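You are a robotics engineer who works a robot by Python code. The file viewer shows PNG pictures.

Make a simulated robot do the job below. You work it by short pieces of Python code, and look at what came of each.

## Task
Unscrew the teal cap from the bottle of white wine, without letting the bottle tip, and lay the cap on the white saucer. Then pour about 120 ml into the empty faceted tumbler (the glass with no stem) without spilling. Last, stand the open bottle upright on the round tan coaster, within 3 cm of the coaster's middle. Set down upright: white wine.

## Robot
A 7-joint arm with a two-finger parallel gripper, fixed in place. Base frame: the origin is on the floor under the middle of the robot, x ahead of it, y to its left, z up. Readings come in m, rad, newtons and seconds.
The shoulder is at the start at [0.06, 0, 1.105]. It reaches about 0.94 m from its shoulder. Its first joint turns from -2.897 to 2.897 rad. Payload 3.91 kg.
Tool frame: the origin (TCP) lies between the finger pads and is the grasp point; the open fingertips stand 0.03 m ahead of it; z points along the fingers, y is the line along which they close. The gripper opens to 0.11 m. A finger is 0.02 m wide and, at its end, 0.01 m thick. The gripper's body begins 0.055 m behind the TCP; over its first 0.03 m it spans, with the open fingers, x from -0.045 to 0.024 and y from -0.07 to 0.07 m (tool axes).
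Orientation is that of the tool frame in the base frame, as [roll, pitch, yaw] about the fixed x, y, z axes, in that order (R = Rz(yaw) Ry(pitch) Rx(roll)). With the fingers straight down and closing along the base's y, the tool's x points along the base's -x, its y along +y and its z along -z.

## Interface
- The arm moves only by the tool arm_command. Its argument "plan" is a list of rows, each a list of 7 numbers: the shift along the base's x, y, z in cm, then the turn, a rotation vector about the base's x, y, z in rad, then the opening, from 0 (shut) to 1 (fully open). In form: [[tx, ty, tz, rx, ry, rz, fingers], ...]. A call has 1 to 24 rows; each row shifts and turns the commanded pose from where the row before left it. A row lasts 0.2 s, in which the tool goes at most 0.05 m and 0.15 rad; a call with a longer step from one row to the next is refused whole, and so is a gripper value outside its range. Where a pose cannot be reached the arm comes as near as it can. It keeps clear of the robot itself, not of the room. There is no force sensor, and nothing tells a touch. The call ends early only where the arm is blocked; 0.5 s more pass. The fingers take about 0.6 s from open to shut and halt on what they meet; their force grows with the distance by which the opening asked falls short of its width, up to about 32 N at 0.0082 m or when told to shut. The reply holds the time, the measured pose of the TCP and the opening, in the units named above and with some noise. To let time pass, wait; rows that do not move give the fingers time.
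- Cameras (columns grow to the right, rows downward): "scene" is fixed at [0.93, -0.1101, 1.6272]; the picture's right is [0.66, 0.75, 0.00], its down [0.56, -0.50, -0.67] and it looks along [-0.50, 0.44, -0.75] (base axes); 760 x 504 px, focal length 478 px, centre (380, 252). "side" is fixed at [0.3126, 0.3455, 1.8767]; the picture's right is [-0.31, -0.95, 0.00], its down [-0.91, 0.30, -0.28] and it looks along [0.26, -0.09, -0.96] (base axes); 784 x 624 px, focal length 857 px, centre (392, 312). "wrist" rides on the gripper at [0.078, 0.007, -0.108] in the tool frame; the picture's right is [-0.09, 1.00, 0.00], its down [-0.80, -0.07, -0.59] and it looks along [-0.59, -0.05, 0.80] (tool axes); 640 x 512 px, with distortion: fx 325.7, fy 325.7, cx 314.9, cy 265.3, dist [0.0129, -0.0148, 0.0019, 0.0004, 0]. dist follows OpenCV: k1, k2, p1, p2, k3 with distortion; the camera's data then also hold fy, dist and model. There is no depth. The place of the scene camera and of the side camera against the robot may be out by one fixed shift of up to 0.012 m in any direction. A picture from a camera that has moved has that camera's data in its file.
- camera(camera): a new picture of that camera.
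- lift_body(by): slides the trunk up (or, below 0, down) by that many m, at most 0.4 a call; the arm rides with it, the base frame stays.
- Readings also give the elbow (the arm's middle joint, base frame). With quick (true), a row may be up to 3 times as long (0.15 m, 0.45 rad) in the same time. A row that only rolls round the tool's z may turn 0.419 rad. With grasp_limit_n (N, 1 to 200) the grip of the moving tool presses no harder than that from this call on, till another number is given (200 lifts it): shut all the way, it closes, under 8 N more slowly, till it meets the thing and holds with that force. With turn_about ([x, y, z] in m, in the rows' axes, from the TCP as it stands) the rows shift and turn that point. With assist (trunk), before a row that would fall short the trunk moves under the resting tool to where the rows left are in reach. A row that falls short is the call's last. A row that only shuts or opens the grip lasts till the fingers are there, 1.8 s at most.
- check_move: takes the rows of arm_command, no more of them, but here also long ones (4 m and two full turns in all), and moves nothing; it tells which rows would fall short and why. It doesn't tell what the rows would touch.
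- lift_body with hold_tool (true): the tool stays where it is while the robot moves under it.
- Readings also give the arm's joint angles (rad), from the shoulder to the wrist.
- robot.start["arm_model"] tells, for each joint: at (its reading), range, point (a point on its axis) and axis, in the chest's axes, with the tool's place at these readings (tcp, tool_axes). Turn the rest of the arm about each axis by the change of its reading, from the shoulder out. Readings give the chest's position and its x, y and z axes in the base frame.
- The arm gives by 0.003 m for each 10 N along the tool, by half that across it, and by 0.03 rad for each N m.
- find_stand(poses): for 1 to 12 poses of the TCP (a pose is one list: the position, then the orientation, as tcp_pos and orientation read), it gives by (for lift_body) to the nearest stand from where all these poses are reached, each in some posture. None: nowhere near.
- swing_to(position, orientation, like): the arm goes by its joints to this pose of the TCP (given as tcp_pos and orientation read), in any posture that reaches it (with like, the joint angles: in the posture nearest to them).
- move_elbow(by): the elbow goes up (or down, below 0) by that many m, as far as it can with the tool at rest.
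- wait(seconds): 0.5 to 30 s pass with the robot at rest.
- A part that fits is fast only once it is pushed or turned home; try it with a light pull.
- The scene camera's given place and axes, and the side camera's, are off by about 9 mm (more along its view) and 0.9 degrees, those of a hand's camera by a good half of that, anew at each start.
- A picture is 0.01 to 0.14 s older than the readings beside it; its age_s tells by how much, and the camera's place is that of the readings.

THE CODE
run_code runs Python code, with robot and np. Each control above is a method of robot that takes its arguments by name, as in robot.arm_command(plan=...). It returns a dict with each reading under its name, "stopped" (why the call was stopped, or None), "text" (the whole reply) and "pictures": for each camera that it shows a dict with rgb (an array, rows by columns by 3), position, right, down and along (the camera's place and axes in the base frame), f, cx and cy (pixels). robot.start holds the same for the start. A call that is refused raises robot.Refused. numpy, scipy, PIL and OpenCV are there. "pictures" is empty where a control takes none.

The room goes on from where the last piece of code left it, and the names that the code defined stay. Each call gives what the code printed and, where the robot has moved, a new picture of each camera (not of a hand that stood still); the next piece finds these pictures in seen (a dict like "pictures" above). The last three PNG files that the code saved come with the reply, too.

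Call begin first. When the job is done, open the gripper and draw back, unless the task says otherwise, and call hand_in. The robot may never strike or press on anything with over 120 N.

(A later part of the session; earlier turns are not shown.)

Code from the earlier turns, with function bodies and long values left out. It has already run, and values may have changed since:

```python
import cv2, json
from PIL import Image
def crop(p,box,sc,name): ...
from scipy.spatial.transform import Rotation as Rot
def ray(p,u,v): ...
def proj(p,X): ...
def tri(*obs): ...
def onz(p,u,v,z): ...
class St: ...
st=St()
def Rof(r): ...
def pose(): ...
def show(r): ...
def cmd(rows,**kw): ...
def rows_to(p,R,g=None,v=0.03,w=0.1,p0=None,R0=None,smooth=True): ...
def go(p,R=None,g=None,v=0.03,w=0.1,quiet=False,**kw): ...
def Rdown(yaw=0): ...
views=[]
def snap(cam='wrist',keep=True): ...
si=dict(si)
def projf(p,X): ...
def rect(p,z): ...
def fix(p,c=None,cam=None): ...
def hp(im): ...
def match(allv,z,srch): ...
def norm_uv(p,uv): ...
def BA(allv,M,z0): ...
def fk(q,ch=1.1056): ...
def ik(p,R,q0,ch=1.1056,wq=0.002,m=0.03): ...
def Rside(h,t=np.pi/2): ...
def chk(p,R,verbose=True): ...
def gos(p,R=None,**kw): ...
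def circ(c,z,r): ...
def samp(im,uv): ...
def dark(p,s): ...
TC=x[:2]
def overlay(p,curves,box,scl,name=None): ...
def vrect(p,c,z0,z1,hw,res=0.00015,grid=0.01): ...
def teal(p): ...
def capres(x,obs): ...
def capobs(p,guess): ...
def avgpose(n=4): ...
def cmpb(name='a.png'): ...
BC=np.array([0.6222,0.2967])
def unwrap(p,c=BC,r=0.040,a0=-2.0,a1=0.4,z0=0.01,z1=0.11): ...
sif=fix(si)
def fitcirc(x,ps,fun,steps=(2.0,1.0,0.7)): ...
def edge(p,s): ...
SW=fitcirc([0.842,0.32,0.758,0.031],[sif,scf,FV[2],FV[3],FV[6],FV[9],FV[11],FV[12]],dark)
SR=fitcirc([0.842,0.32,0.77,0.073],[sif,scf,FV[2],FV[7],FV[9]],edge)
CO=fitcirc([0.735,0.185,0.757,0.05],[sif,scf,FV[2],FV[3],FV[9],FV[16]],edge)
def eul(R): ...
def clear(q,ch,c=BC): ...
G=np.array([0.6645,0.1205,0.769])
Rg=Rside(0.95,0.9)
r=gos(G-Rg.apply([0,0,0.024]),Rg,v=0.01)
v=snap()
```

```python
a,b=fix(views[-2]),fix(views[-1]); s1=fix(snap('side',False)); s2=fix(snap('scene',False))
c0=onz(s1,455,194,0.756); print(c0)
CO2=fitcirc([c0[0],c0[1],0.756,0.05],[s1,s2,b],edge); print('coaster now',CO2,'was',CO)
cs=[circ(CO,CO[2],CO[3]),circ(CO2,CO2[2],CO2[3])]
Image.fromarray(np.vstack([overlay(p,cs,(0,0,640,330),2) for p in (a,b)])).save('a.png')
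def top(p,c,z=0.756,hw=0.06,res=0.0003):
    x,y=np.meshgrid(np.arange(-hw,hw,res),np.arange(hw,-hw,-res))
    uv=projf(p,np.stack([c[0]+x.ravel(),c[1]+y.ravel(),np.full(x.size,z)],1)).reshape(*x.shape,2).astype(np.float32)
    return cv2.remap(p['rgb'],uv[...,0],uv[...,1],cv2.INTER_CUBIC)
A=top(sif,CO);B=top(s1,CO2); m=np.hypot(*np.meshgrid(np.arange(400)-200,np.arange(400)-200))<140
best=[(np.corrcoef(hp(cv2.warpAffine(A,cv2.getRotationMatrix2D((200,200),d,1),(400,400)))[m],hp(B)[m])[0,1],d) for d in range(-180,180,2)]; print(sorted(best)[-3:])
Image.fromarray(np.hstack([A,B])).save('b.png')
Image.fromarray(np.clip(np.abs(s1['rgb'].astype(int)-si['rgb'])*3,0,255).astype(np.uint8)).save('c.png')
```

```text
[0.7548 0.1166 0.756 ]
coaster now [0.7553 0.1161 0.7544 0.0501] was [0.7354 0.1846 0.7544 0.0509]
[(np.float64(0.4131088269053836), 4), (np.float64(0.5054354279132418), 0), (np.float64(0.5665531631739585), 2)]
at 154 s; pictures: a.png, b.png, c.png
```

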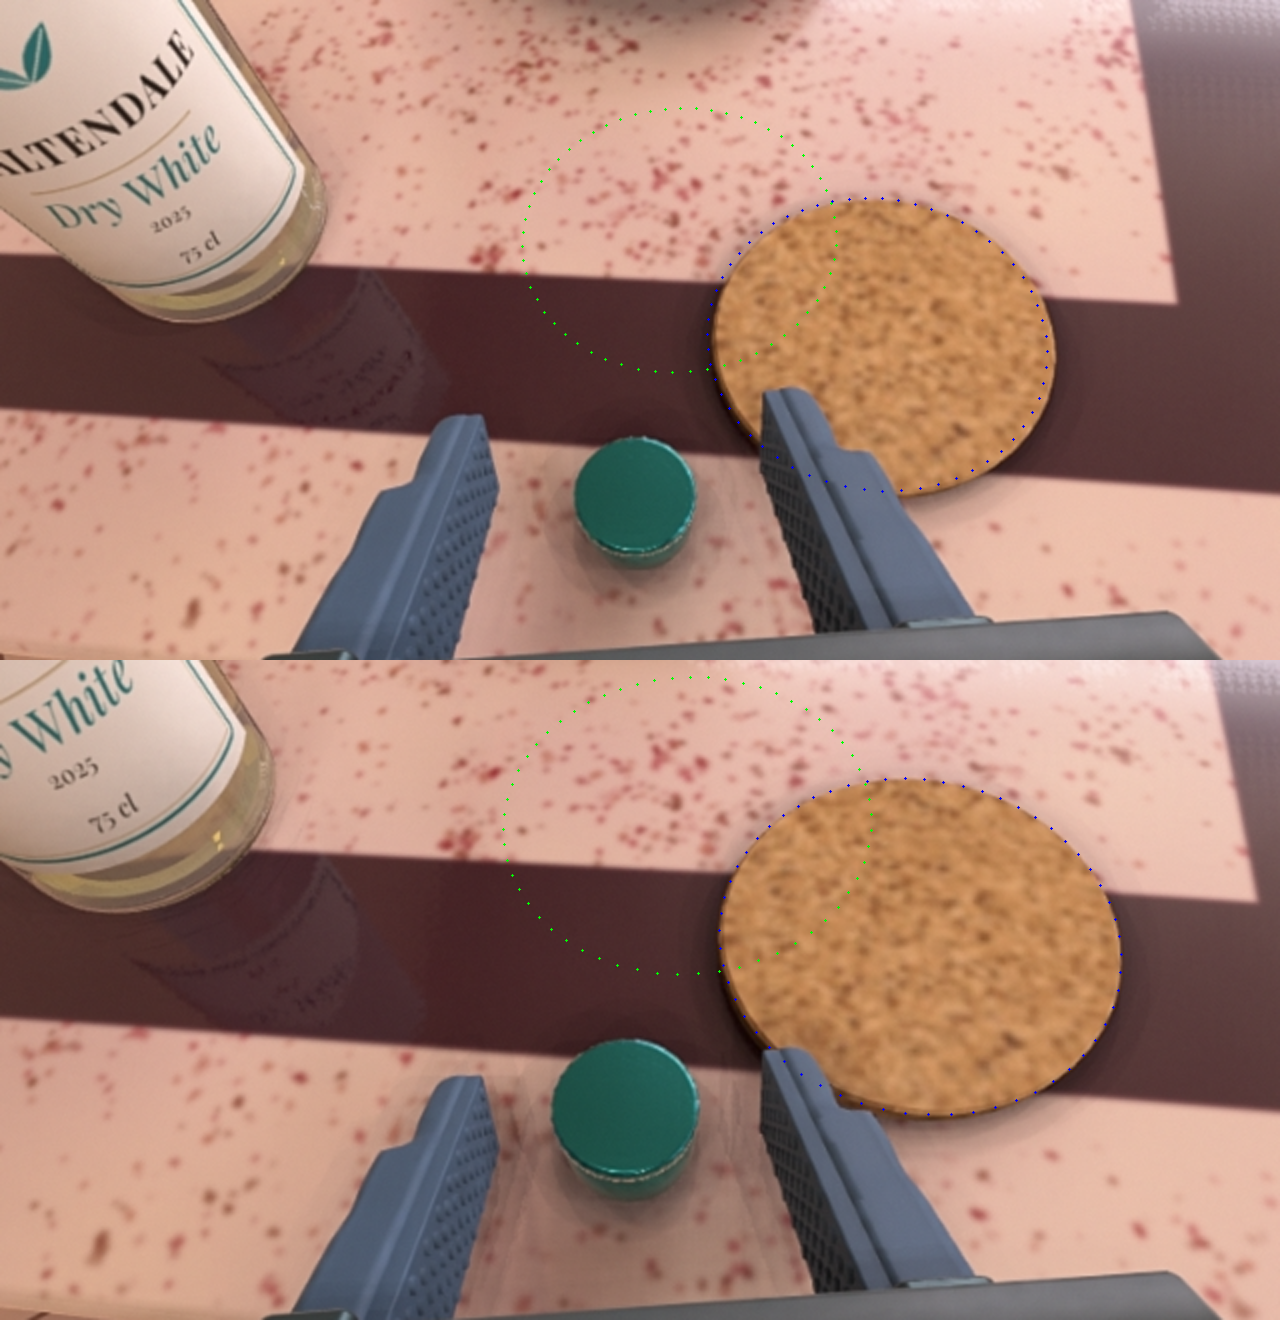

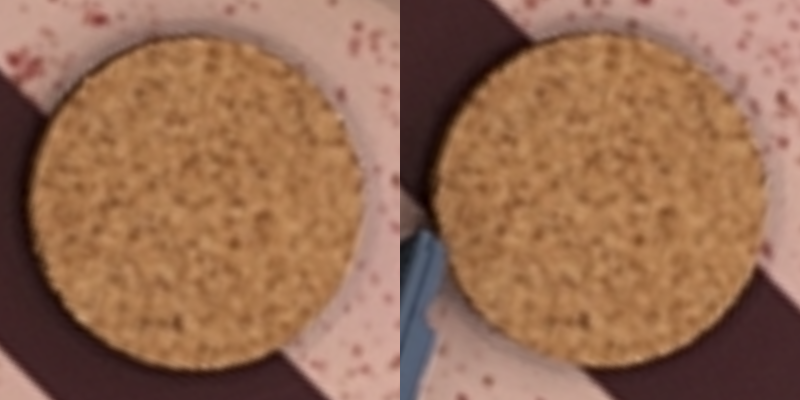

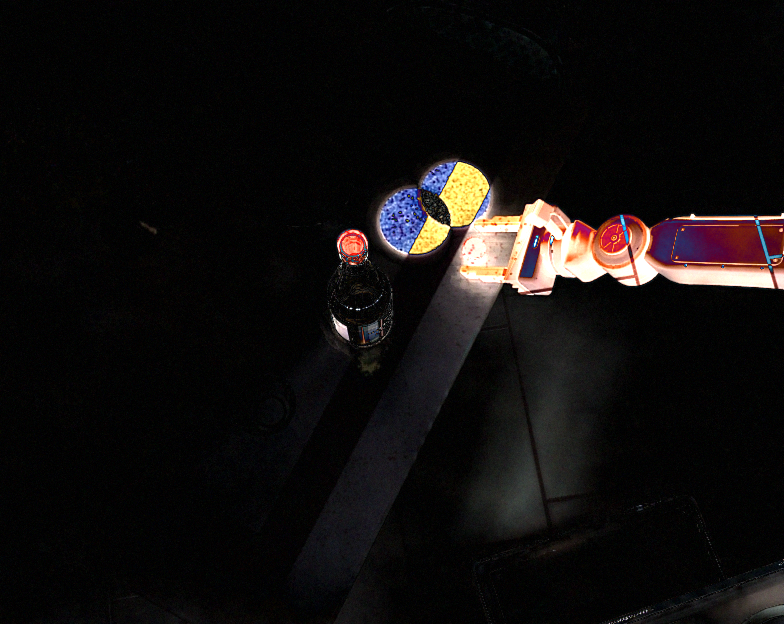

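```python
r=cmd([[0]*6+[0.4],[0.17,0.24,0,0,0,0,0.38],[0]*6+[0.36]]); show(r)
r=cmd([[0]*6+[0.3],[0]*6+[0.26],[0]*6+[0.2],[0]*7,[0]*7]); show(r); st.g=0
pg,Rg_=pose(); CAPT=Rg_.inv().apply(np.array([0.6645,0.1205,0.7505])-pg); print(CAPT)
r=cmd([[0,0,0.5,0,0,0,0]]*2+[[0,0,1.5,0,0,0,0]]*4); show(r)
tgt=np.array([0.840,0.318,0.757])-Rg.apply(CAPT); print(tgt)
print(robot.find_stand(poses=[list(map(float,tgt))+eul(Rg),list(map(float,tgt+[0,0,0.06]))+eul(Rg)])['text'])
chk([0.76,0.17,0.85],Rg); chk(tgt+[0,0,0.05],Rg); chk(tgt,Rg)
```

```text
t 154.7 p [0.6559, 0.1048, 0.7831] o [-3.132, -0.904, 0.949] w 0.0392 q [0.707, 1.457, 0.911, 1.695, -0.024, 0.021, 1.632] stopped None
t 156.1 p [0.6558, 0.1075, 0.7841] o [-3.132, -0.902, 0.949] w 0.0319 q [0.707, 1.456, 0.911, 1.695, -0.024, 0.023, 1.632] stopped None
[-0.0167 -0.0002  0.0331]
t 157.8 p [0.6562, 0.107, 0.8527] o [-3.132, -0.902, 0.949] w 0.0319 q [0.717, 1.288, 0.937, 1.78, 0.056, 0.047, 1.681] stopped None
[0.8311 0.3052 0.7906]
by: None
every row is in reach
every row is in reach
every row is in reach
at 158 s; pictures: scene, wrist, side
```

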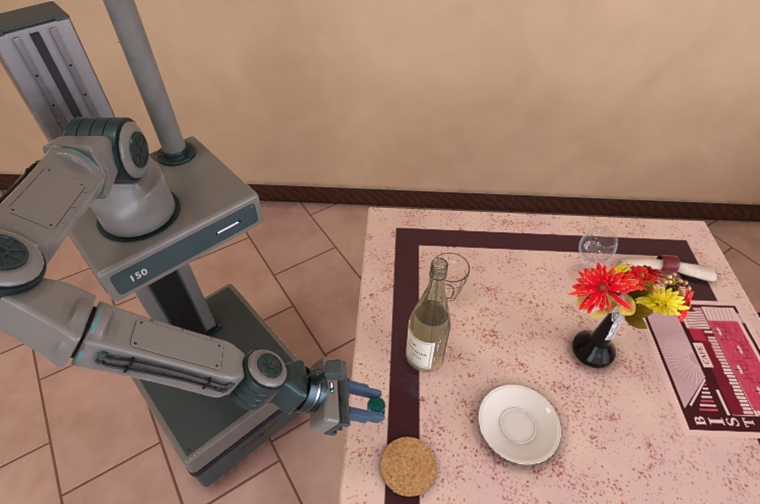

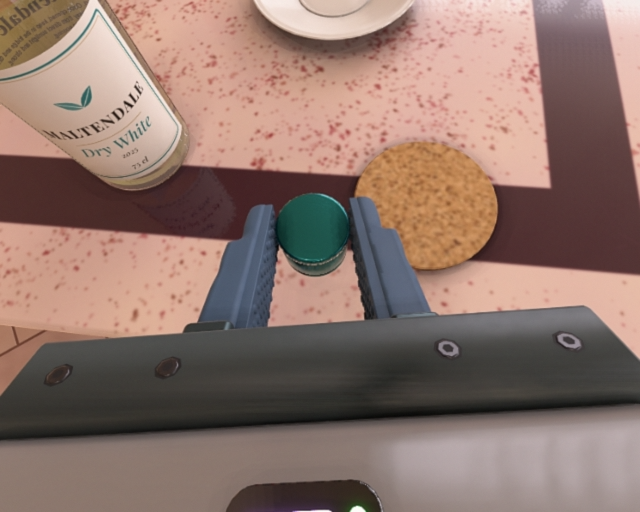

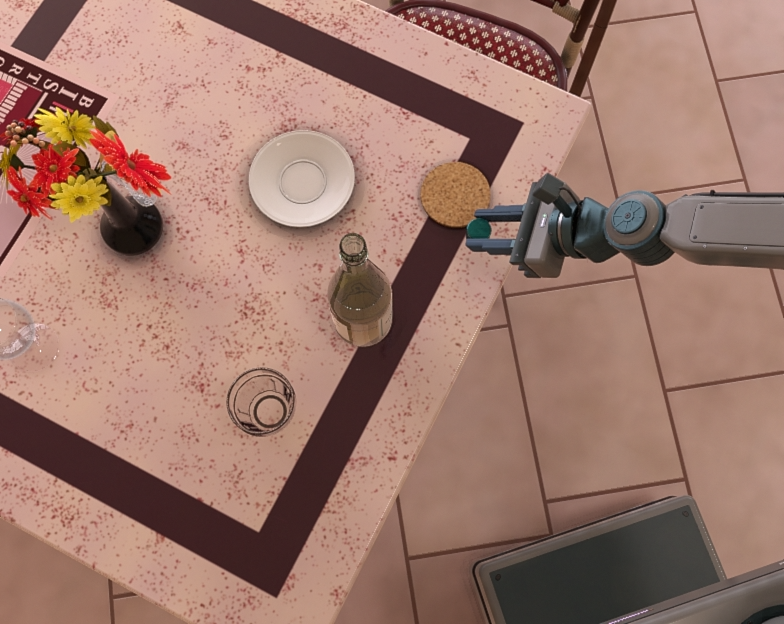

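```python
r=gos([0.76,0.17,0.85],Rg,v=0.025); print(clear(r['joint angles'],r['chest position'][2]),r['elbow'])
r=gos([0.81,0.25,0.84],Rg,v=0.02); print(clear(r['joint angles'],r['chest position'][2]),r['elbow'])
r=gos(tgt+[0,0,0.03],Rg,v=0.015); print(clear(r['joint angles'],r['chest position'][2]),r['elbow']); v=snap()
p,Rn=pose(); cb=p+Rn.apply(CAPT); print(cb)
overlay(fix(v),[circ(x,x[2],x[3]) for x in(SW,SR)]+[circ(cb,0.757,0.0158)],(150,100,480,340),3,'a.png');
```

```text
t 159.9 p [0.7591, 0.1705, 0.8503] o [3.137, -0.903, 0.952] w 0.0319 q [0.415, 1.349, 0.86, 1.34, 0.068, 0.208, 1.803] stopped None
[0.4835 0.2608 0.1868] [0.4152, -0.1256, 1.162]
t 161.9 p [0.8102, 0.2485, 0.8403] o [3.139, -0.892, 0.954] w 0.0319 q [0.141, 1.431, 0.759, 0.972, 0.119, 0.326, 1.892] stopped None
[0.3806 0.2013 0.1806] [0.4402, -0.0267, 1.1305]
t 163.9 p [0.8298, 0.3058, 0.8209] o [3.138, -0.9, 0.945] w 0.0319 q [-0.051, 1.552, 0.703, 0.651, 0.138, 0.421, 1.953] stopped None
[0.3143 0.1562 0.1629] [0.4377, 0.0447, 1.0834]
[0.8389 0.3185 0.7873]
at 164 s; pictures: scene, wrist, side, a.png
```

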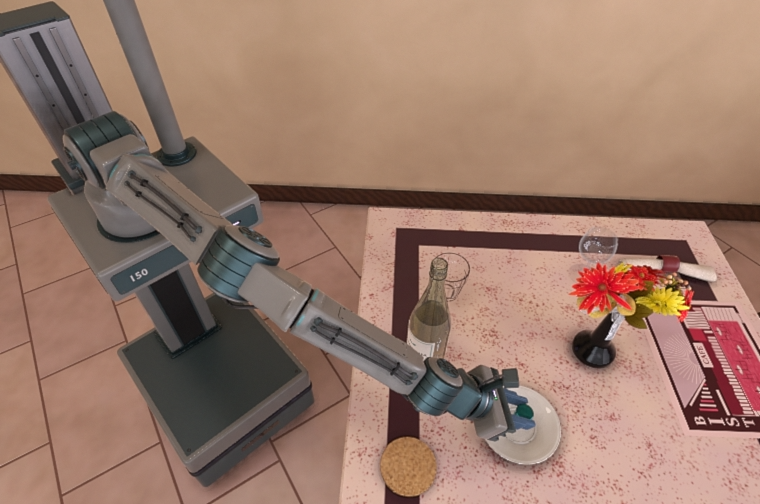

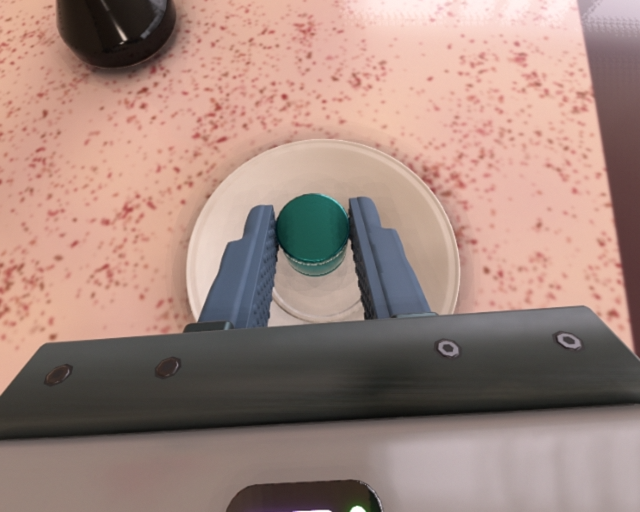

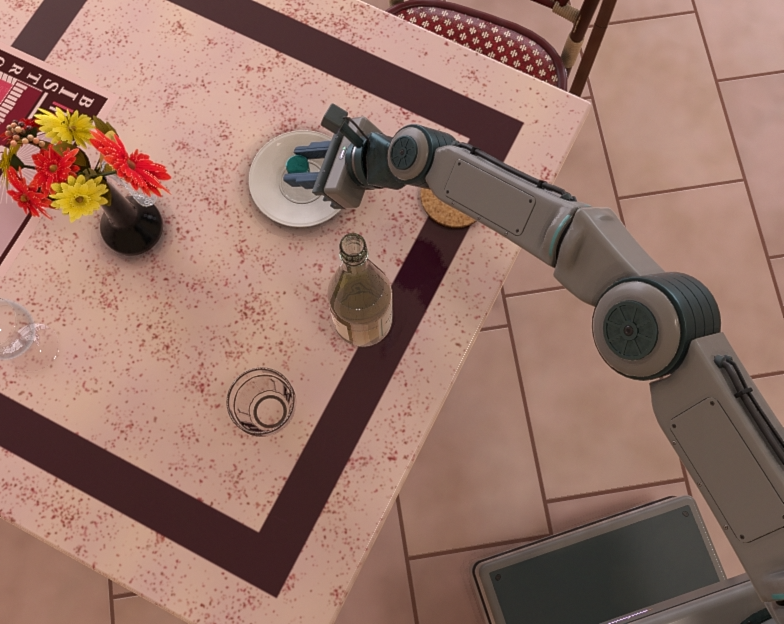

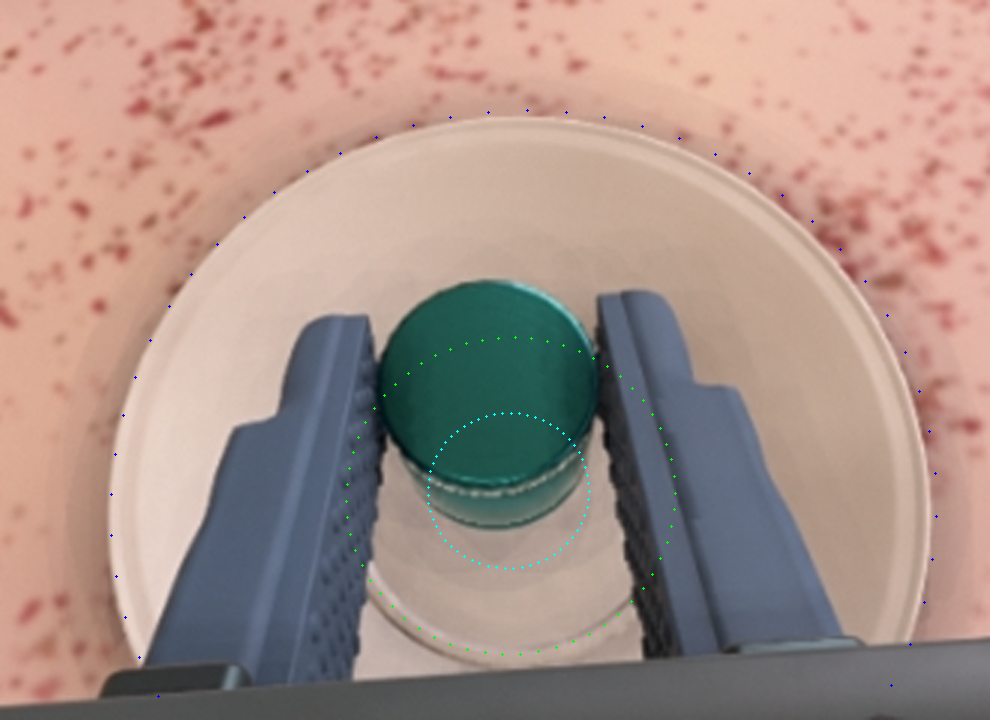

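```python
r=cmd([[0,0,-0.5,0,0,0,0]]*5); show(r)
ws=[snap('wrist',False)]
for k in range(4):
    r=cmd([[0,0,-0.1,0,0,0,0]]*2); print(r['tcp_pos'],r['orientation'],r['chest position']); ws.append(snap('wrist',False))
def shiftv(a,b,box=(100,20,520,120)):
    A=hp(a['rgb'])[box[1]:box[3],box[0]:box[2]];B=hp(b['rgb'])[box[1]:box[3],box[0]:box[2]]
    Wm=np.eye(2,3,dtype=np.float32); cv2.findTransformECC(A,B,Wm,cv2.MOTION_AFFINE); c=np.array([A.shape[1]/2,A.shape[0]/2,1]); return Wm@c-c[:2]
for a,b in zip(ws,ws[1:]): print(shiftv(a,b))
```

```text
t 165.3 p [0.8307, 0.3063, 0.7967] o [3.136, -0.9, 0.946] w 0.0319 q [-0.07, 1.616, 0.716, 0.574, 0.143, 0.436, 1.92] stopped None
[0.8314, 0.3065, 0.7935] [3.136, -0.9, 0.948] [0.0, 0.0004, 1.1032]
[0.8314, 0.306, 0.7926] [3.136, -0.9, 0.946] [-0.0001, 0.0004, 1.1033]
[0.8309, 0.3068, 0.7905] [3.136, -0.9, 0.946] [0.0, 0.0004, 1.1032]
[0.8325, 0.3058, 0.7896] [3.134, -0.904, 0.947] [-0.0003, 0.0003, 1.1033]
Traceback (most recent call last):
  File "code35", line 9, in <module>
    for a,b in zip(ws,ws[1:]): print(shiftv(a,b))
                                     ~~~~~~^^^^^
  File "code35", line 8, in shiftv
    Wm=np.eye(2,3,dtype=np.float32); cv2.findTransformECC(A,B,Wm,cv2.MOTION_AFFINE); c=np.array([A.shape[1]/2,A.shape[0]/2,1]); return Wm@c-c[:2]
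                                     ~~~~~~~~~~~~~~~~~~~~^^^^^^^^^^^^^^^^^^^^^^^^^^
cv2.error: OpenCV(4.12.0) /io/opencv/modules/video/src/ecc.cpp:589: error: (-7:Iterations do not converge) The algorithm stopped before its convergence. The correlation is going to be minimized. Images may be uncorrelated or non-overlapped in function 'findTransformECC'
at 168 s; pictures: scene, wrist, side
```

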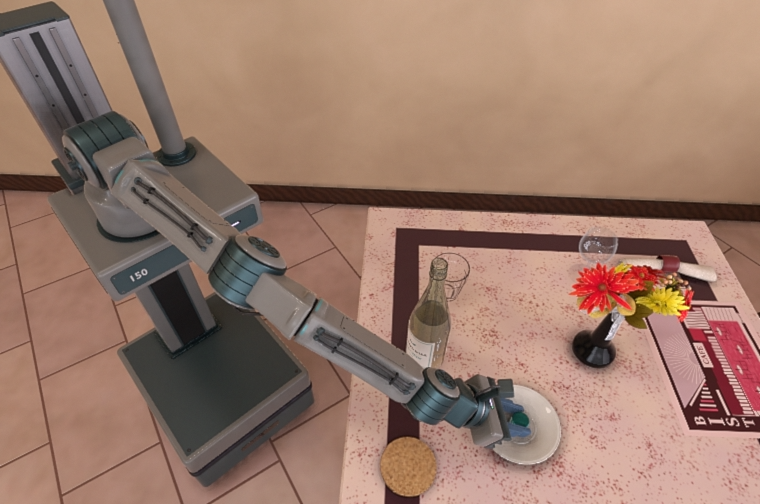

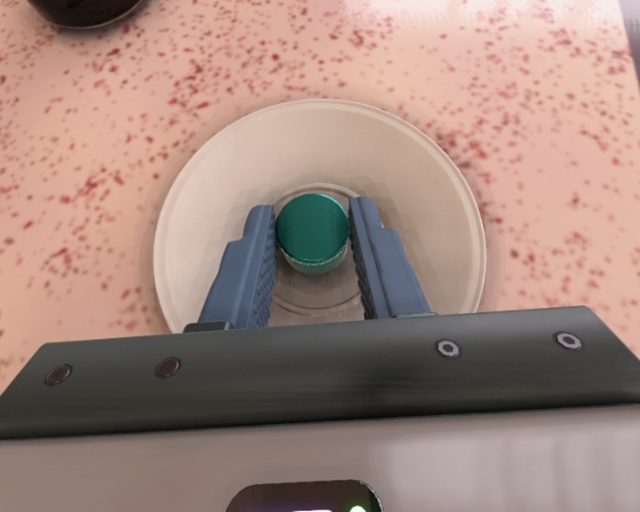

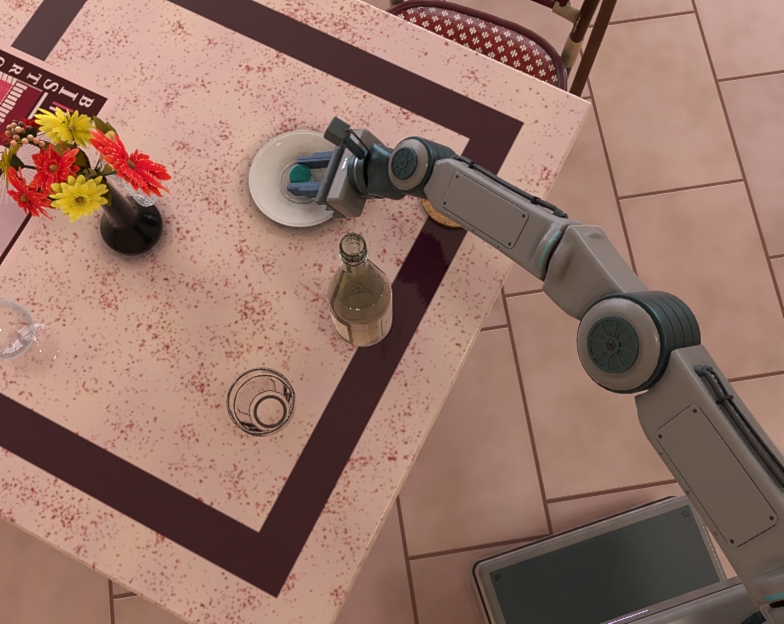

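```python
r=cmd([[0,0,0.1,0,0,0,0],[0]*6+[0.25],[0]*6+[0.32],[0]*6+[0.42],[0]*6+[0.45]]); show(r); st.g=0.45
r=cmd([[-0.2,-0.3,0.8,0,0,0,0.45]]*6); show(r); v=snap()
r=gos([0.76,0.17,0.88],Rg,v=0.025)
Image.fromarray(v['rgb']).save('a.png')
```

```text
t 169.2 p [0.8318, 0.3073, 0.789] o [3.135, -0.902, 0.957] w 0.0491 q [-0.08, 1.644, 0.723, 0.532, 0.147, 0.456, 1.902] stopped None
t 170.9 p [0.8189, 0.2867, 0.8364] o [3.135, -0.902, 0.955] w 0.0491 q [0.047, 1.48, 0.756, 0.841, 0.08, 0.351, 1.957] stopped None
t 173.1 p [0.7588, 0.1699, 0.8806] o [-3.14, -0.904, 0.945] w 0.0491 q [0.417, 1.285, 0.855, 1.365, 0.103, 0.229, 1.822] stopped None
at 173 s; pictures: scene, wrist, side, a.png
```

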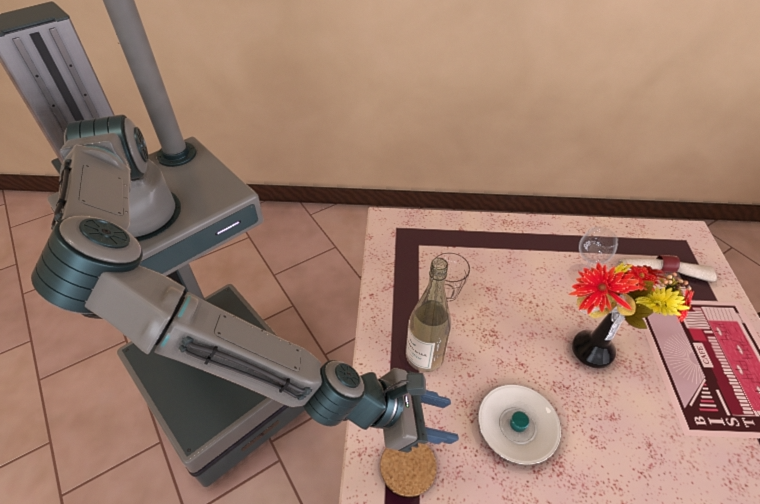

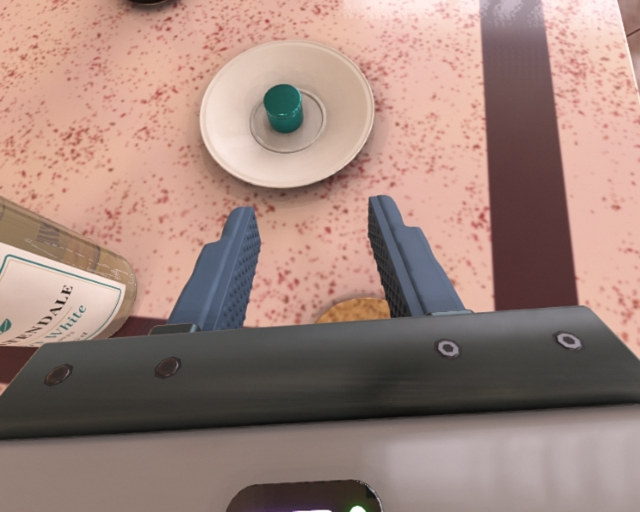

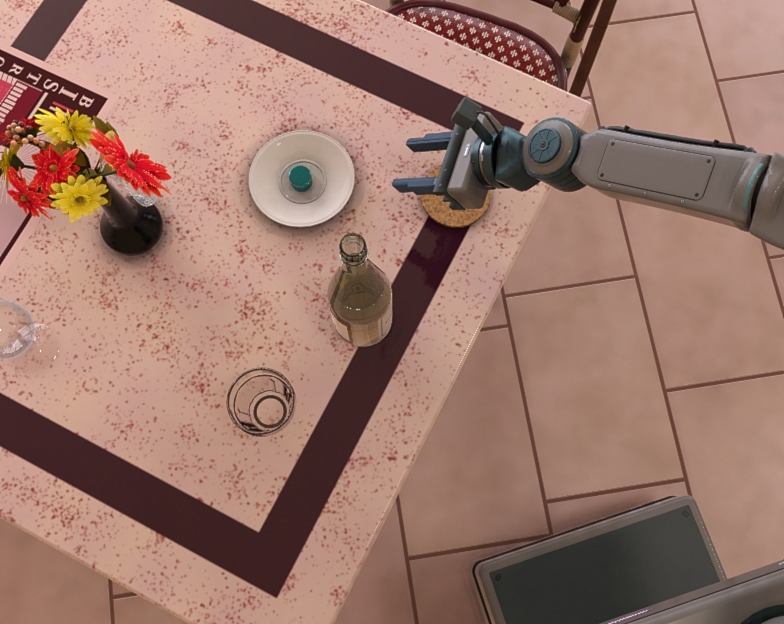

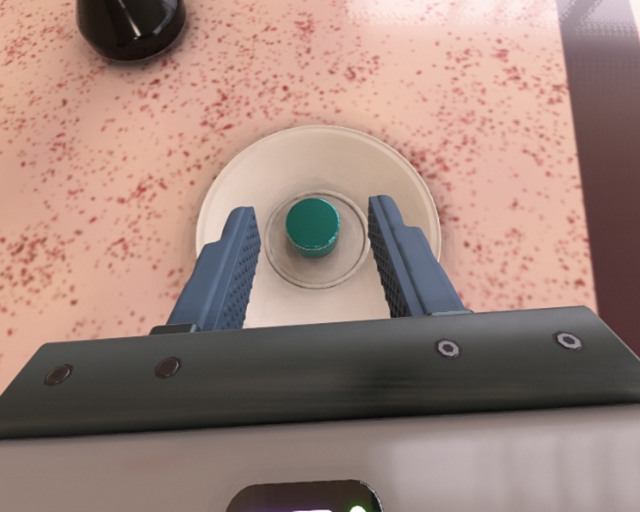

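```python
for ch in (1.1056,1.0,0.92):
  for h in (0.55,0.75):
    q=np.array([0.1,1.1,0.6,1.9,-0.2,-1.3,2.5]); print('ch',ch,'h',h)
    zt=np.array([np.cos(h),np.sin(h),0])
    for name,p,R in [('pre',np.r_[BC,0.84]-0.11*zt,Rside(h)),('grasp',np.r_[BC,0.84],Rside(h)),('pour',np.r_[TC+0.21*np.array([np.sin(h),-np.cos(h)]),0.88],Rside(h)*Rot.from_euler('z',-1.5)),('place',np.r_[CO2[:2],0.845],Rside(h))]:
        q,e=ik(p,R,q,ch); print('  ',name,q,round(e,4),fk(q,ch)[2][3])
```

```text
ch 1.1056 h 0.55
   pre [ 0.1146  1.3857  0.4863  2.1406 -0.4989 -1.6375  2.5548] 0.0 [ 0.4391 -0.0261  1.1428]
   grasp [ 0.0361  1.3954  0.5556  1.8262 -0.4124 -1.3749  2.626 ] 0.0 [0.4401 0.006  1.1404]
   pour [-0.3048  1.1635  0.091   1.859  -0.2103 -1.4352  1.5848] 0.0 [0.4059 0.1122 1.2217]
   place [ 0.3471  1.4044  0.5029  1.5174 -0.8223 -1.0478  2.972 ] 0.0001 [ 0.4237 -0.1124  1.1359]
ch 1.1056 h 0.75
   pre [ 0.1893  1.3343  0.4081  2.0891 -0.7609 -1.4662  2.6815] 0.0 [ 0.4335 -0.0565  1.161 ]
   grasp [ 0.066   1.3679  0.4948  1.7946 -0.6493 -1.2588  2.7652] 0.0 [ 0.4392 -0.0073  1.1497]
   pour [-0.2641  1.2029  0.0789  1.6769 -0.4744 -1.3029  1.6944] 0.0 [0.4145 0.0987 1.2072]
   place [ 0.7193  1.7804  1.118   1.442  -1.5583 -0.4703  2.972 ] 0.0076 [ 0.3593 -0.2172  1.0104]
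ch 1.0 h 0.55
   pre [ 0.1834  1.1156  0.6147  2.3271 -0.3666 -1.5536  2.5597] 0.0 [ 0.4128 -0.0435  1.1394]
   grasp [ 0.0978  1.1524  0.6545  1.9951 -0.2965 -1.2983  2.605 ] 0.0 [ 0.4198 -0.0124  1.1271]
   pour [-0.2199  0.9044  0.1955  1.9965 -0.214  -1.2944  1.544 ] 0.0 [0.3722 0.077  1.2059]
   place [ 0.4063  1.1757  0.5816  1.6835 -0.7514 -0.9636  2.9719] 0.0001 [ 0.4014 -0.1246  1.1172]
ch 1.0 h 0.75
   pre [ 0.2798  1.0716  0.5436  2.2711 -0.6683 -1.3601  2.6974] 0.0 [ 0.4008 -0.0779  1.1536]
   grasp [ 0.1398  1.1305  0.603   1.9629 -0.5592 -1.1659  2.7549] 0.0 [ 0.4164 -0.0288  1.1339]
   pour [-0.1847  0.9589  0.1817  1.8129 -0.4976 -1.1684  1.6855] 0.0 [0.3854 0.0675 1.1879]
   place [ 0.7396  1.5404  1.1243  1.5836 -1.3554 -0.4533  2.972 ] 0.0004 [ 0.3639 -0.2313  0.9952]
ch 0.92 h 0.55
   pre [ 0.2489  0.8832  0.7351  2.4132 -0.2391 -1.434   2.6123] 0.0 [ 0.368  -0.0524  1.1396]
   grasp [ 0.1465  0.9623  0.7374  2.069  -0.1944 -1.1988  2.6174] 0.0 [ 0.3879 -0.023   1.1143]
   pour [-0.1395  0.7195  0.297   2.0456 -0.1988 -1.1437  1.5273] 0.0 [0.3333 0.0493 1.1821]
   place [ 0.4854  1.0359  0.7015  1.7521 -0.711  -0.8469  2.9697] 0.0001 [ 0.3735 -0.138   1.0889]
ch 0.92 h 0.75
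   pre [ 0.3606  0.8551  0.6696  2.3541 -0.5828 -1.2455  2.7678] 0.0 [ 0.3547 -0.0864  1.147 ]
   grasp [ 0.1973  0.9486  0.6934  2.0362 -0.4837 -1.0646  2.786 ] 0.0 [ 0.384  -0.0404  1.1179]
   pour [-0.1132  0.7905  0.2763  1.8607 -0.5085 -1.0312  1.7052] 0.0 [0.3525 0.0433 1.1616]
   place [ 0.8375  1.7257  1.532   1.6518 -0.5067 -0.074   1.9206] 0.0001 [ 0.3391 -0.2536  0.8599]
at 173 s; pictures: none, as the robot has not moved
```

```python
r=gos([0.62,0.02,0.98],Rg,g=1.0)
r=robot.lift_body(by=-0.1,hold_tool=True); st.last=r; show(r); CH=r['chest position'][2]; print(CH)
Rv=Rside(1.0,1.6); pv=np.array([0.54,0.10,0.95])
q,e=ik(pv,Rv,np.array([0.5,0.9,0.7,2.3,-0.6,-1.2,2.6]),CH); print(q,e)
chk(pv,Rv)
```

```text
t 175.7 p [0.6216, 0.0213, 0.9791] o [-3.139, -0.895, 0.946] w 0.11 q [0.995, 1.009, 1.072, 1.925, 0.066, 0.258, 1.773] stopped None
t 177.8 p [0.6213, 0.0216, 0.9804] o [-3.139, -0.895, 0.946] w 0.11 q [1.058, 0.824, 1.183, 1.885, 0.122, 0.421, 1.885] stopped None
1.0044
[ 1.2425  1.5636  1.3836  2.2621 -1.5143 -0.1798  2.972 ] 0.0010638445852174968
every row is in reach
at 178 s; pictures: scene, wrist, side
```

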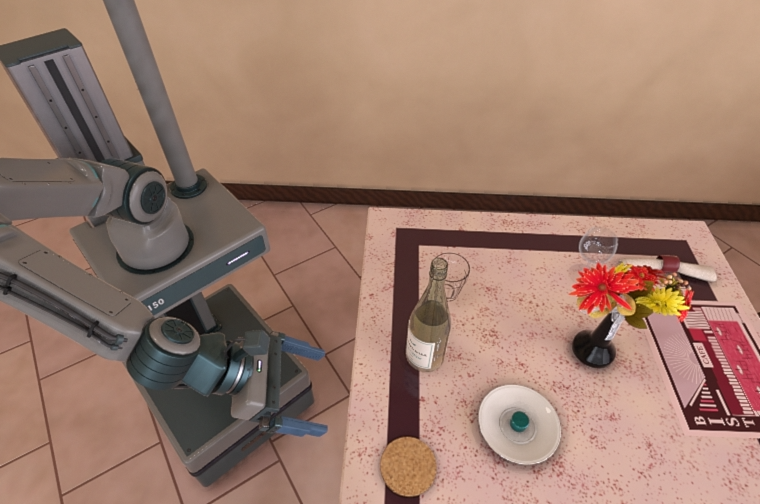

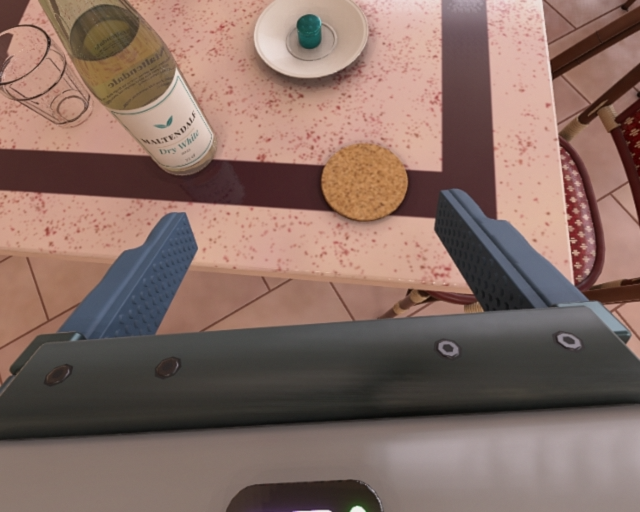

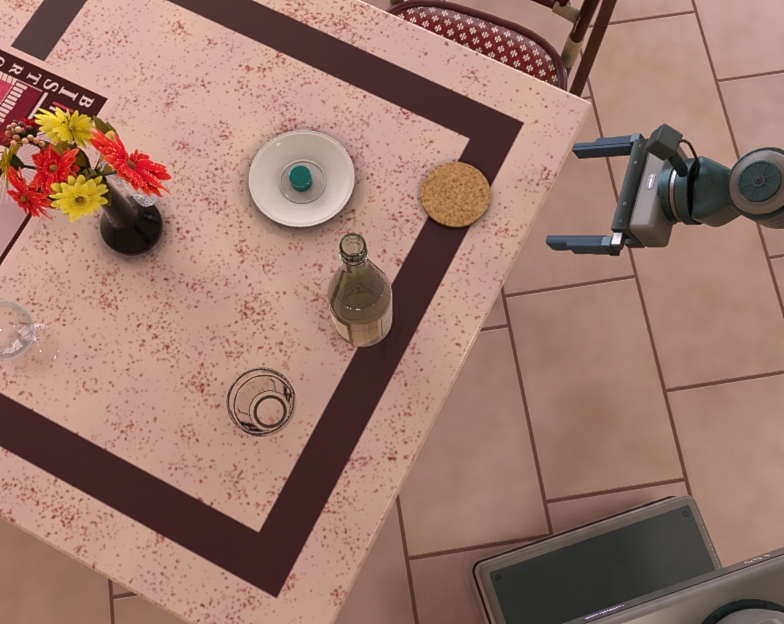

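```python
Rv=Rside(0.3,1.57); pv=np.array([0.60,0.02,1.0])
q,e=ik(pv,Rv,np.array([0.7,0.9,0.8,2.2,-0.2,-1.0,2.4]),CH); print(q,e)
q0=np.array(st.last['joint angles']); print(np.array([fk(q0+(q-q0)*s,CH)[0] for s in np.linspace(0,1,6)]))
r=robot.swing_to(position=[float(a) for a in pv],orientation=eul(Rv),like=[float(a) for a in q]); st.last=r; show(r)
n0=len(views)
for d,z,h,t in [(0.16,0.97,0.6,1.62),(0.15,0.88,0.6,1.75),(0.15,0.84,0.6,1.57)]:
    p=np.r_[BC-d*np.array([np.cos(h),np.sin(h)]),z]
    if chk(p,Rside(h,t)):
        r=go(p,Rside(h,t)); robot.wait(seconds=0.5); v=snap()
Image.fromarray(np.vstack([views[i]['rgb'][:340] for i in range(n0,len(views))])).save('a.png')
```

```text
[ 0.9851  0.79    1.0251  2.368  -0.3889 -1.0444  2.646 ] 1.2197575942659635e-05
[[0.6204 0.0211 0.9791]
 [0.6333 0.0136 0.9577]
 [0.6393 0.0087 0.9509]
 [0.6367 0.0086 0.9574]
 [0.624  0.013  0.9747]
 [0.6    0.02   1.    ]]
t 180.4 p [0.5986, 0.0186, 0.9991] o [1.123, -1.57, 2.316] w 0.11 q [0.984, 0.791, 1.025, 2.37, -0.387, -1.049, 2.642] stopped None
every row is in reach
t 183.1 p [0.4934, 0.2085, 0.9714] o [-0.014, -1.523, -2.524] w 0.11 q [0.602, 0.942, 1.042, 2.56, -0.337, -1.344, 2.414] stopped None
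every row is in reach
t 185.4 p [0.4963, 0.2102, 0.8791] o [-0.012, -1.395, -2.529] w 0.11 q [0.469, 1.272, 0.777, 2.424, -0.689, -1.564, 2.323] stopped None
every row is in reach
t 187.4 p [0.4995, 0.2137, 0.8414] o [0.575, -1.566, -3.118] w 0.11 q [0.447, 1.265, 0.754, 2.417, -0.564, -1.466, 2.33] stopped None
at 188 s; pictures: scene, wrist, side, a.png
```

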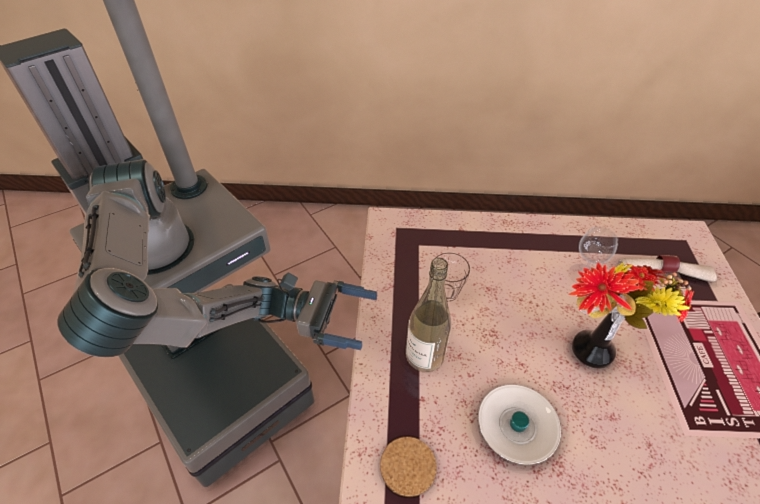

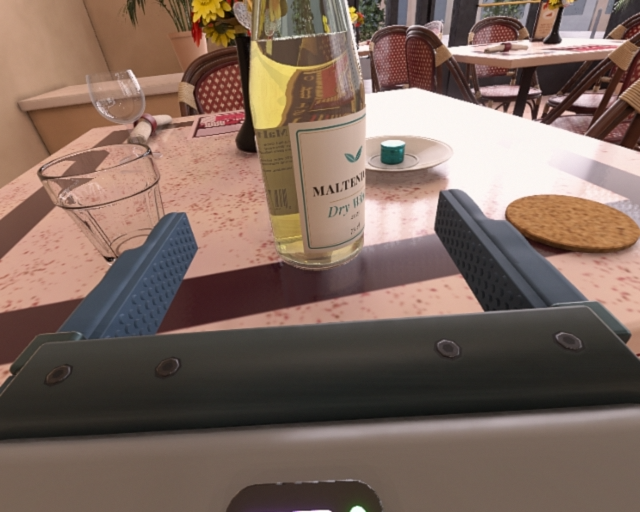

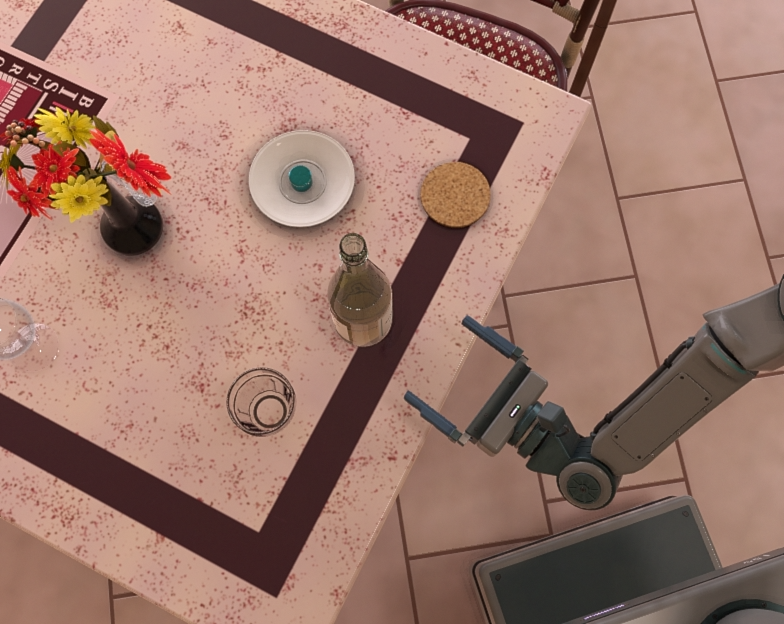

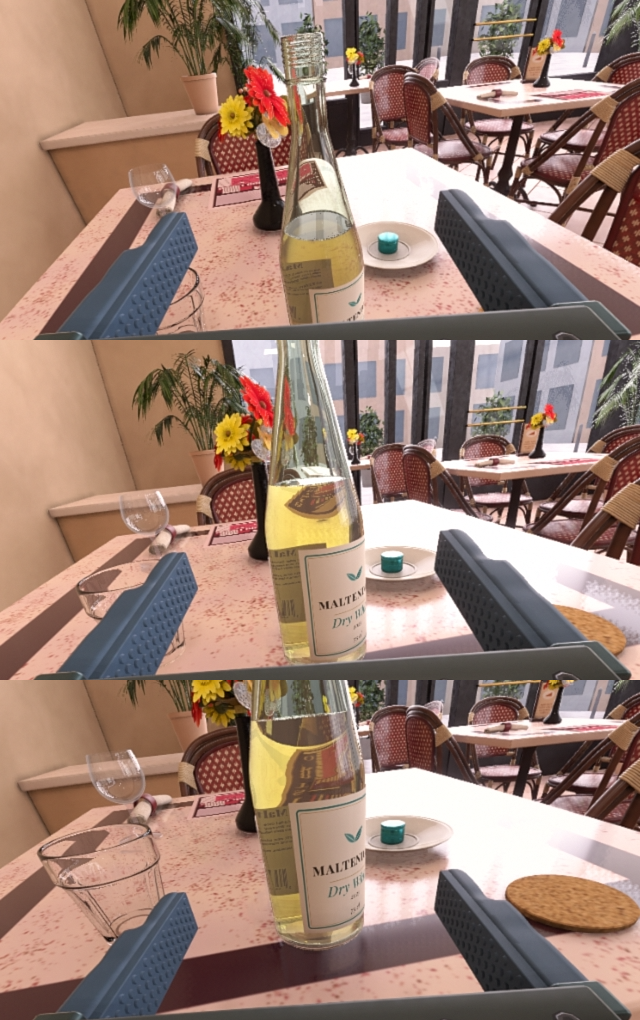

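```python
ZT=0.7508
BV=[fix(p) for p in views[n0:]]
Image.fromarray(vrect(BV[0],BC,ZT+0.12,ZT+0.31,0.05,res=0.00016)).save('a.png')
Image.fromarray(np.hstack([vrect(p,BC,ZT-0.03,ZT+0.2,0.05,res=0.0002) for p in BV[1:]])).save('b.png')
Image.fromarray(vrect(fix(views[15]),TC,ZT-0.025,ZT+0.11,0.05,res=0.00011,grid=0.005)).save('c.png')
for p in BV+[fix(views[15])]: print(p['position'])
```

```text
[0.4078 0.144  1.0375]
[0.406  0.1406 0.9324]
[0.4162 0.1499 0.9108]
[0.4419 0.2541 0.9242]
at 188 s; pictures: a.png, b.png, c.png
```

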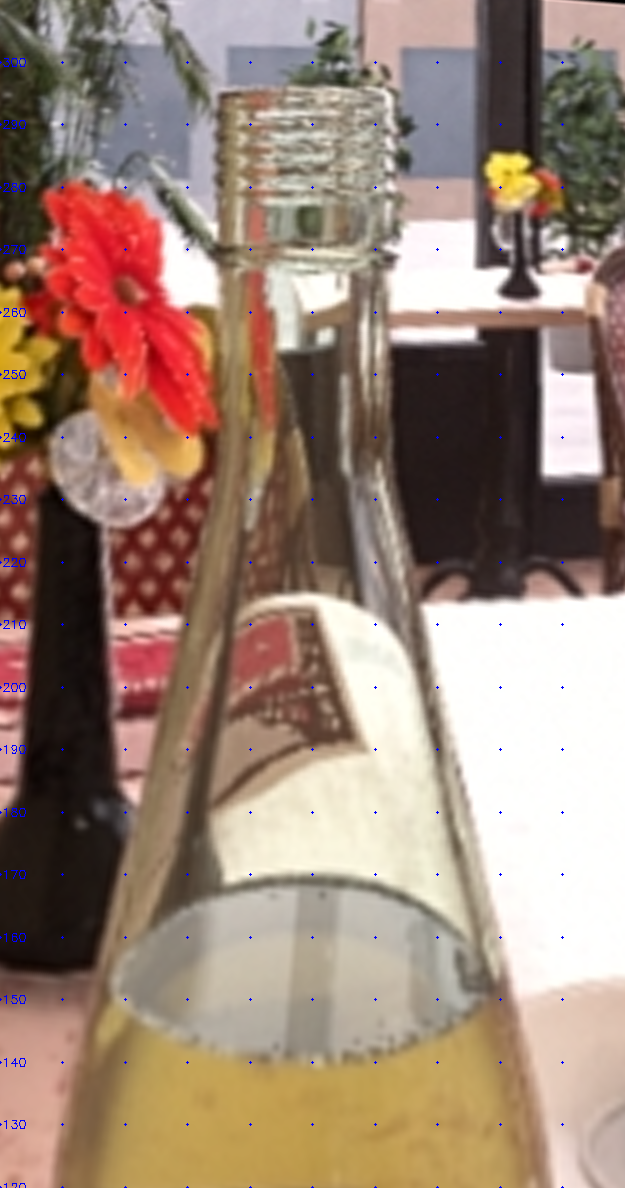

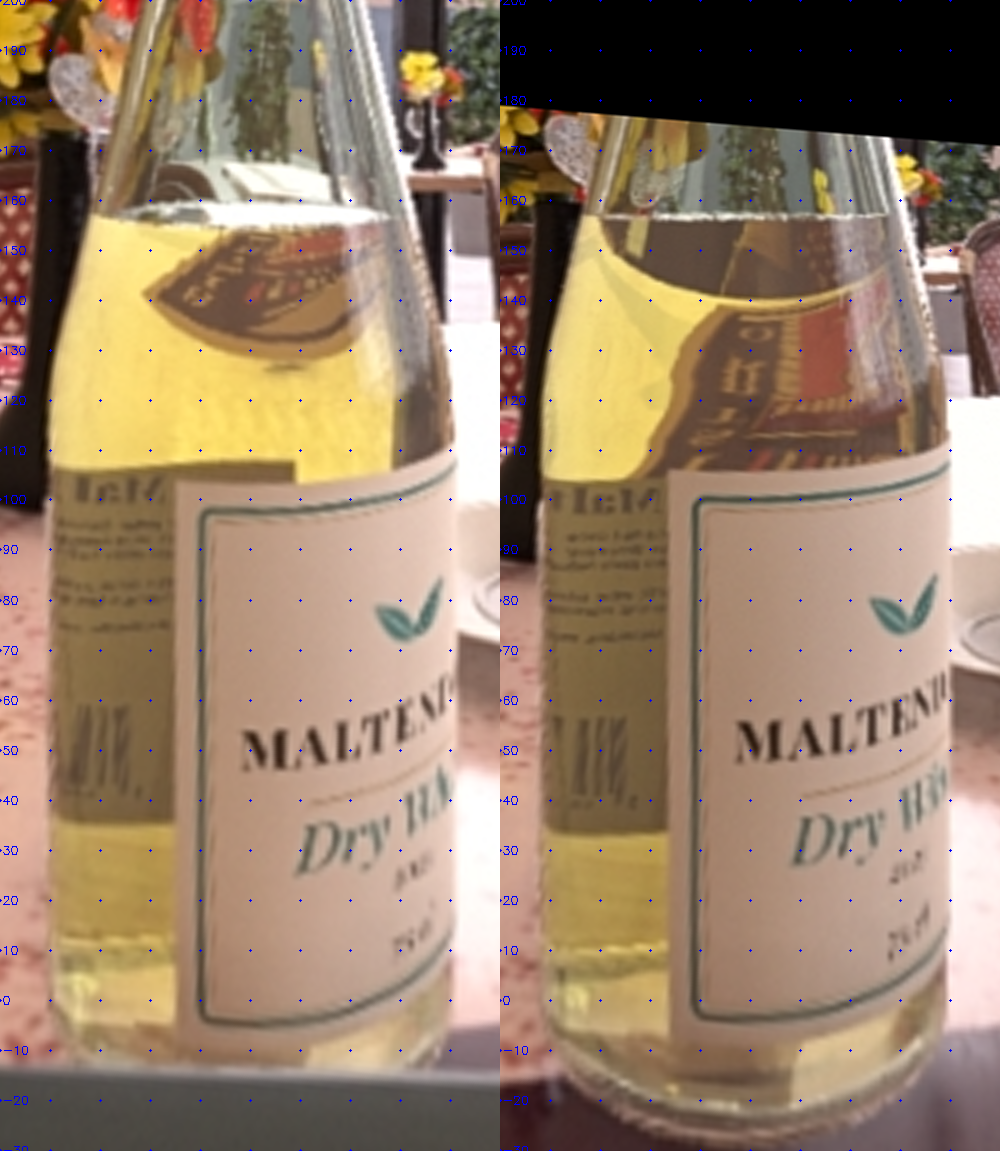

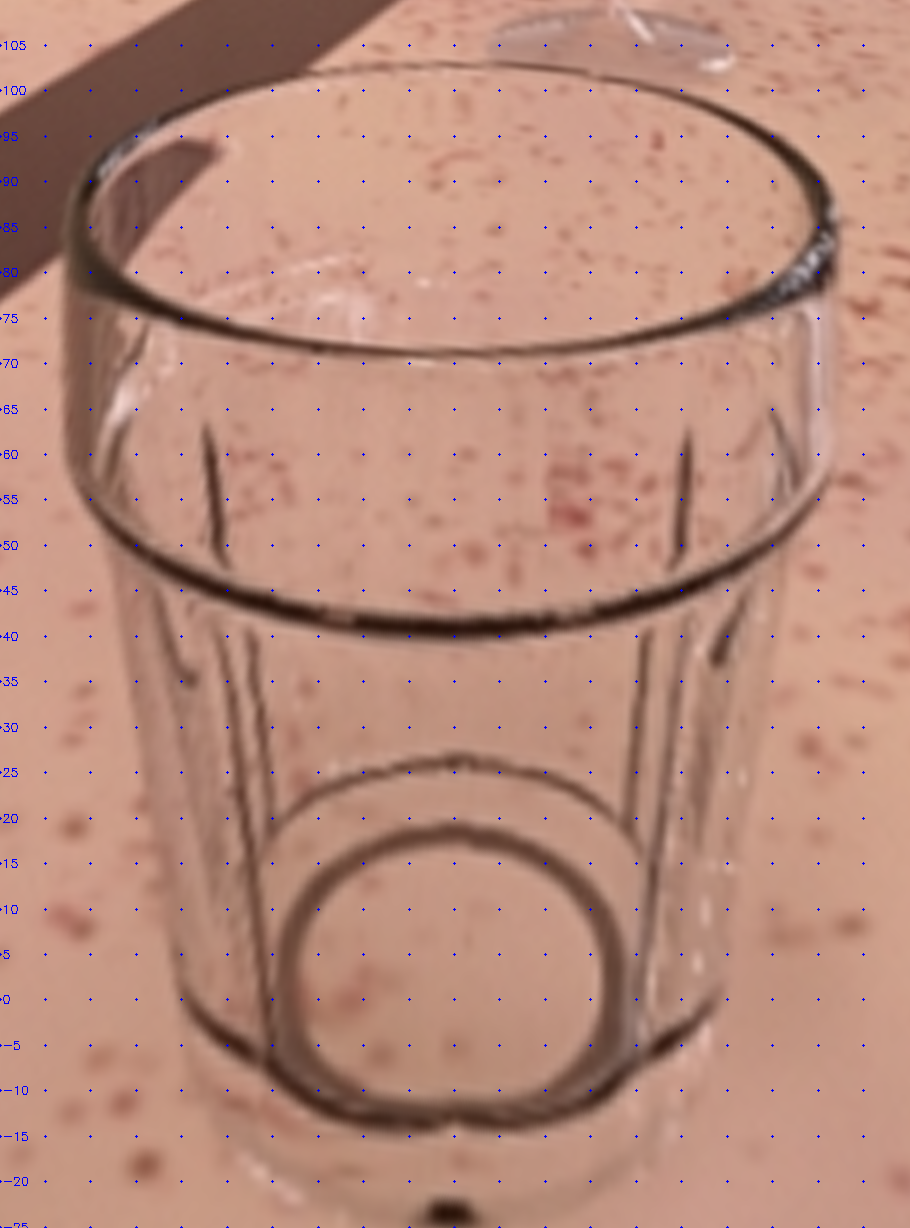

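```python
PZ=np.array([0,10,110,120,130,140,157,180,200,220,235,250,295.5]); PR=np.array([38,40.4,40.4,40.2,38.9,36.6,31.6,25.9,21.3,17.2,14.2,13.4,13.4])
def model(wall=2.7,floor=10,lev=156.5):
    z=np.arange(floor,295.5,0.25)+0.125; r=np.interp(z,PZ,PR)-wall
    Vup=lambda h:(np.pi*r[z<h]**2).sum()*0.25/1000
    def Vt(th,head=0):
        d=np.clip((-r[-1]+((295.5-z)*np.cos(th)+head)/np.sin(th))/r,-1,1)
        return (r*r*(np.pi-np.arccos(d)+d*np.sqrt(1-d*d))).sum()*0.25/1000
    return Vup,Vt,Vup(lev)
for wall in (1.5,2.7,3.5):
    Vup,Vt,V0=model(wall); print('wall',wall,'V0',round(V0),'cap',round(Vup(300)),[(d,round(V0-Vt(np.radians(d)))) for d in (68,70,72,74,76,77,78,79,80,81,82,83,84,85)])
    print('   level->poured',[(h,round(V0-Vup(h))) for h in (140,135,130,126,124,122,120,118)])
def Vtum(h,r0=27,k=0.178,fl=10):
    z=np.arange(fl,h,0.1); return (np.pi*(r0+k*(z-10))**2).sum()*0.1/1000
print([(h,round(Vtum(h))) for h in range(20,66,5)])
H=0.6; zt=np.array([np.cos(H),np.sin(H),0]); GZ=ZT+0.100
r=gos(np.r_[BC,GZ]-0.09*zt,Rside(H)); v=snap()
overlay(fix(v),[circ(BC,ZT+0.008,0.0404),circ(BC,ZT+0.1,0.0404)],(140,0,500,330),3,'a.png');
```

```text
wall 1.5 V0 665 cap 808 [(68, -130), (70, -128), (72, -125), (74, -118), (76, -98), (77, -83), (78, -64), (79, -40), (80, -9), (81, 29), (82, 70), (83, 114), (84, 160), (85, 207)]
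   level->poured [(140, 55), (135, 75), (130, 97), (126, 115), (124, 124), (122, 133), (120, 142), (118, 152)]
wall 2.7 V0 624 cap 749 [(68, -116), (70, -115), (72, -113), (74, -110), (76, -97), (77, -85), (78, -69), (79, -49), (80, -23), (81, 10), (82, 48), (83, 89), (84, 133), (85, 178)]
   level->poured [(140, 51), (135, 70), (130, 90), (126, 107), (124, 115), (122, 124), (120, 133), (118, 142)]
wall 3.5 V0 597 cap 712 [(68, -107), (70, -106), (72, -105), (74, -103), (76, -95), (77, -85), (78, -72), (79, -54), (80, -31), (81, -1), (82, 35), (83, 74), (84, 116), (85, 159)]
   level->poured [(140, 49), (135, 67), (130, 86), (126, 102), (124, 110), (122, 118), (120, 127), (118, 135)]
[(20, 24), (25, 38), (30, 52), (35, 67), (40, 83), (45, 100), (50, 118), (55, 137), (60, 156), (65, 177)]
t 189.4 p [0.5463, 0.2458, 0.8502] o [-0.52, -1.57, -2.018] w 0.11 q [0.398, 1.251, 0.827, 2.274, -0.473, -1.344, 2.363] stopped None
at 189 s; pictures: scene, wrist, side, a.png
```

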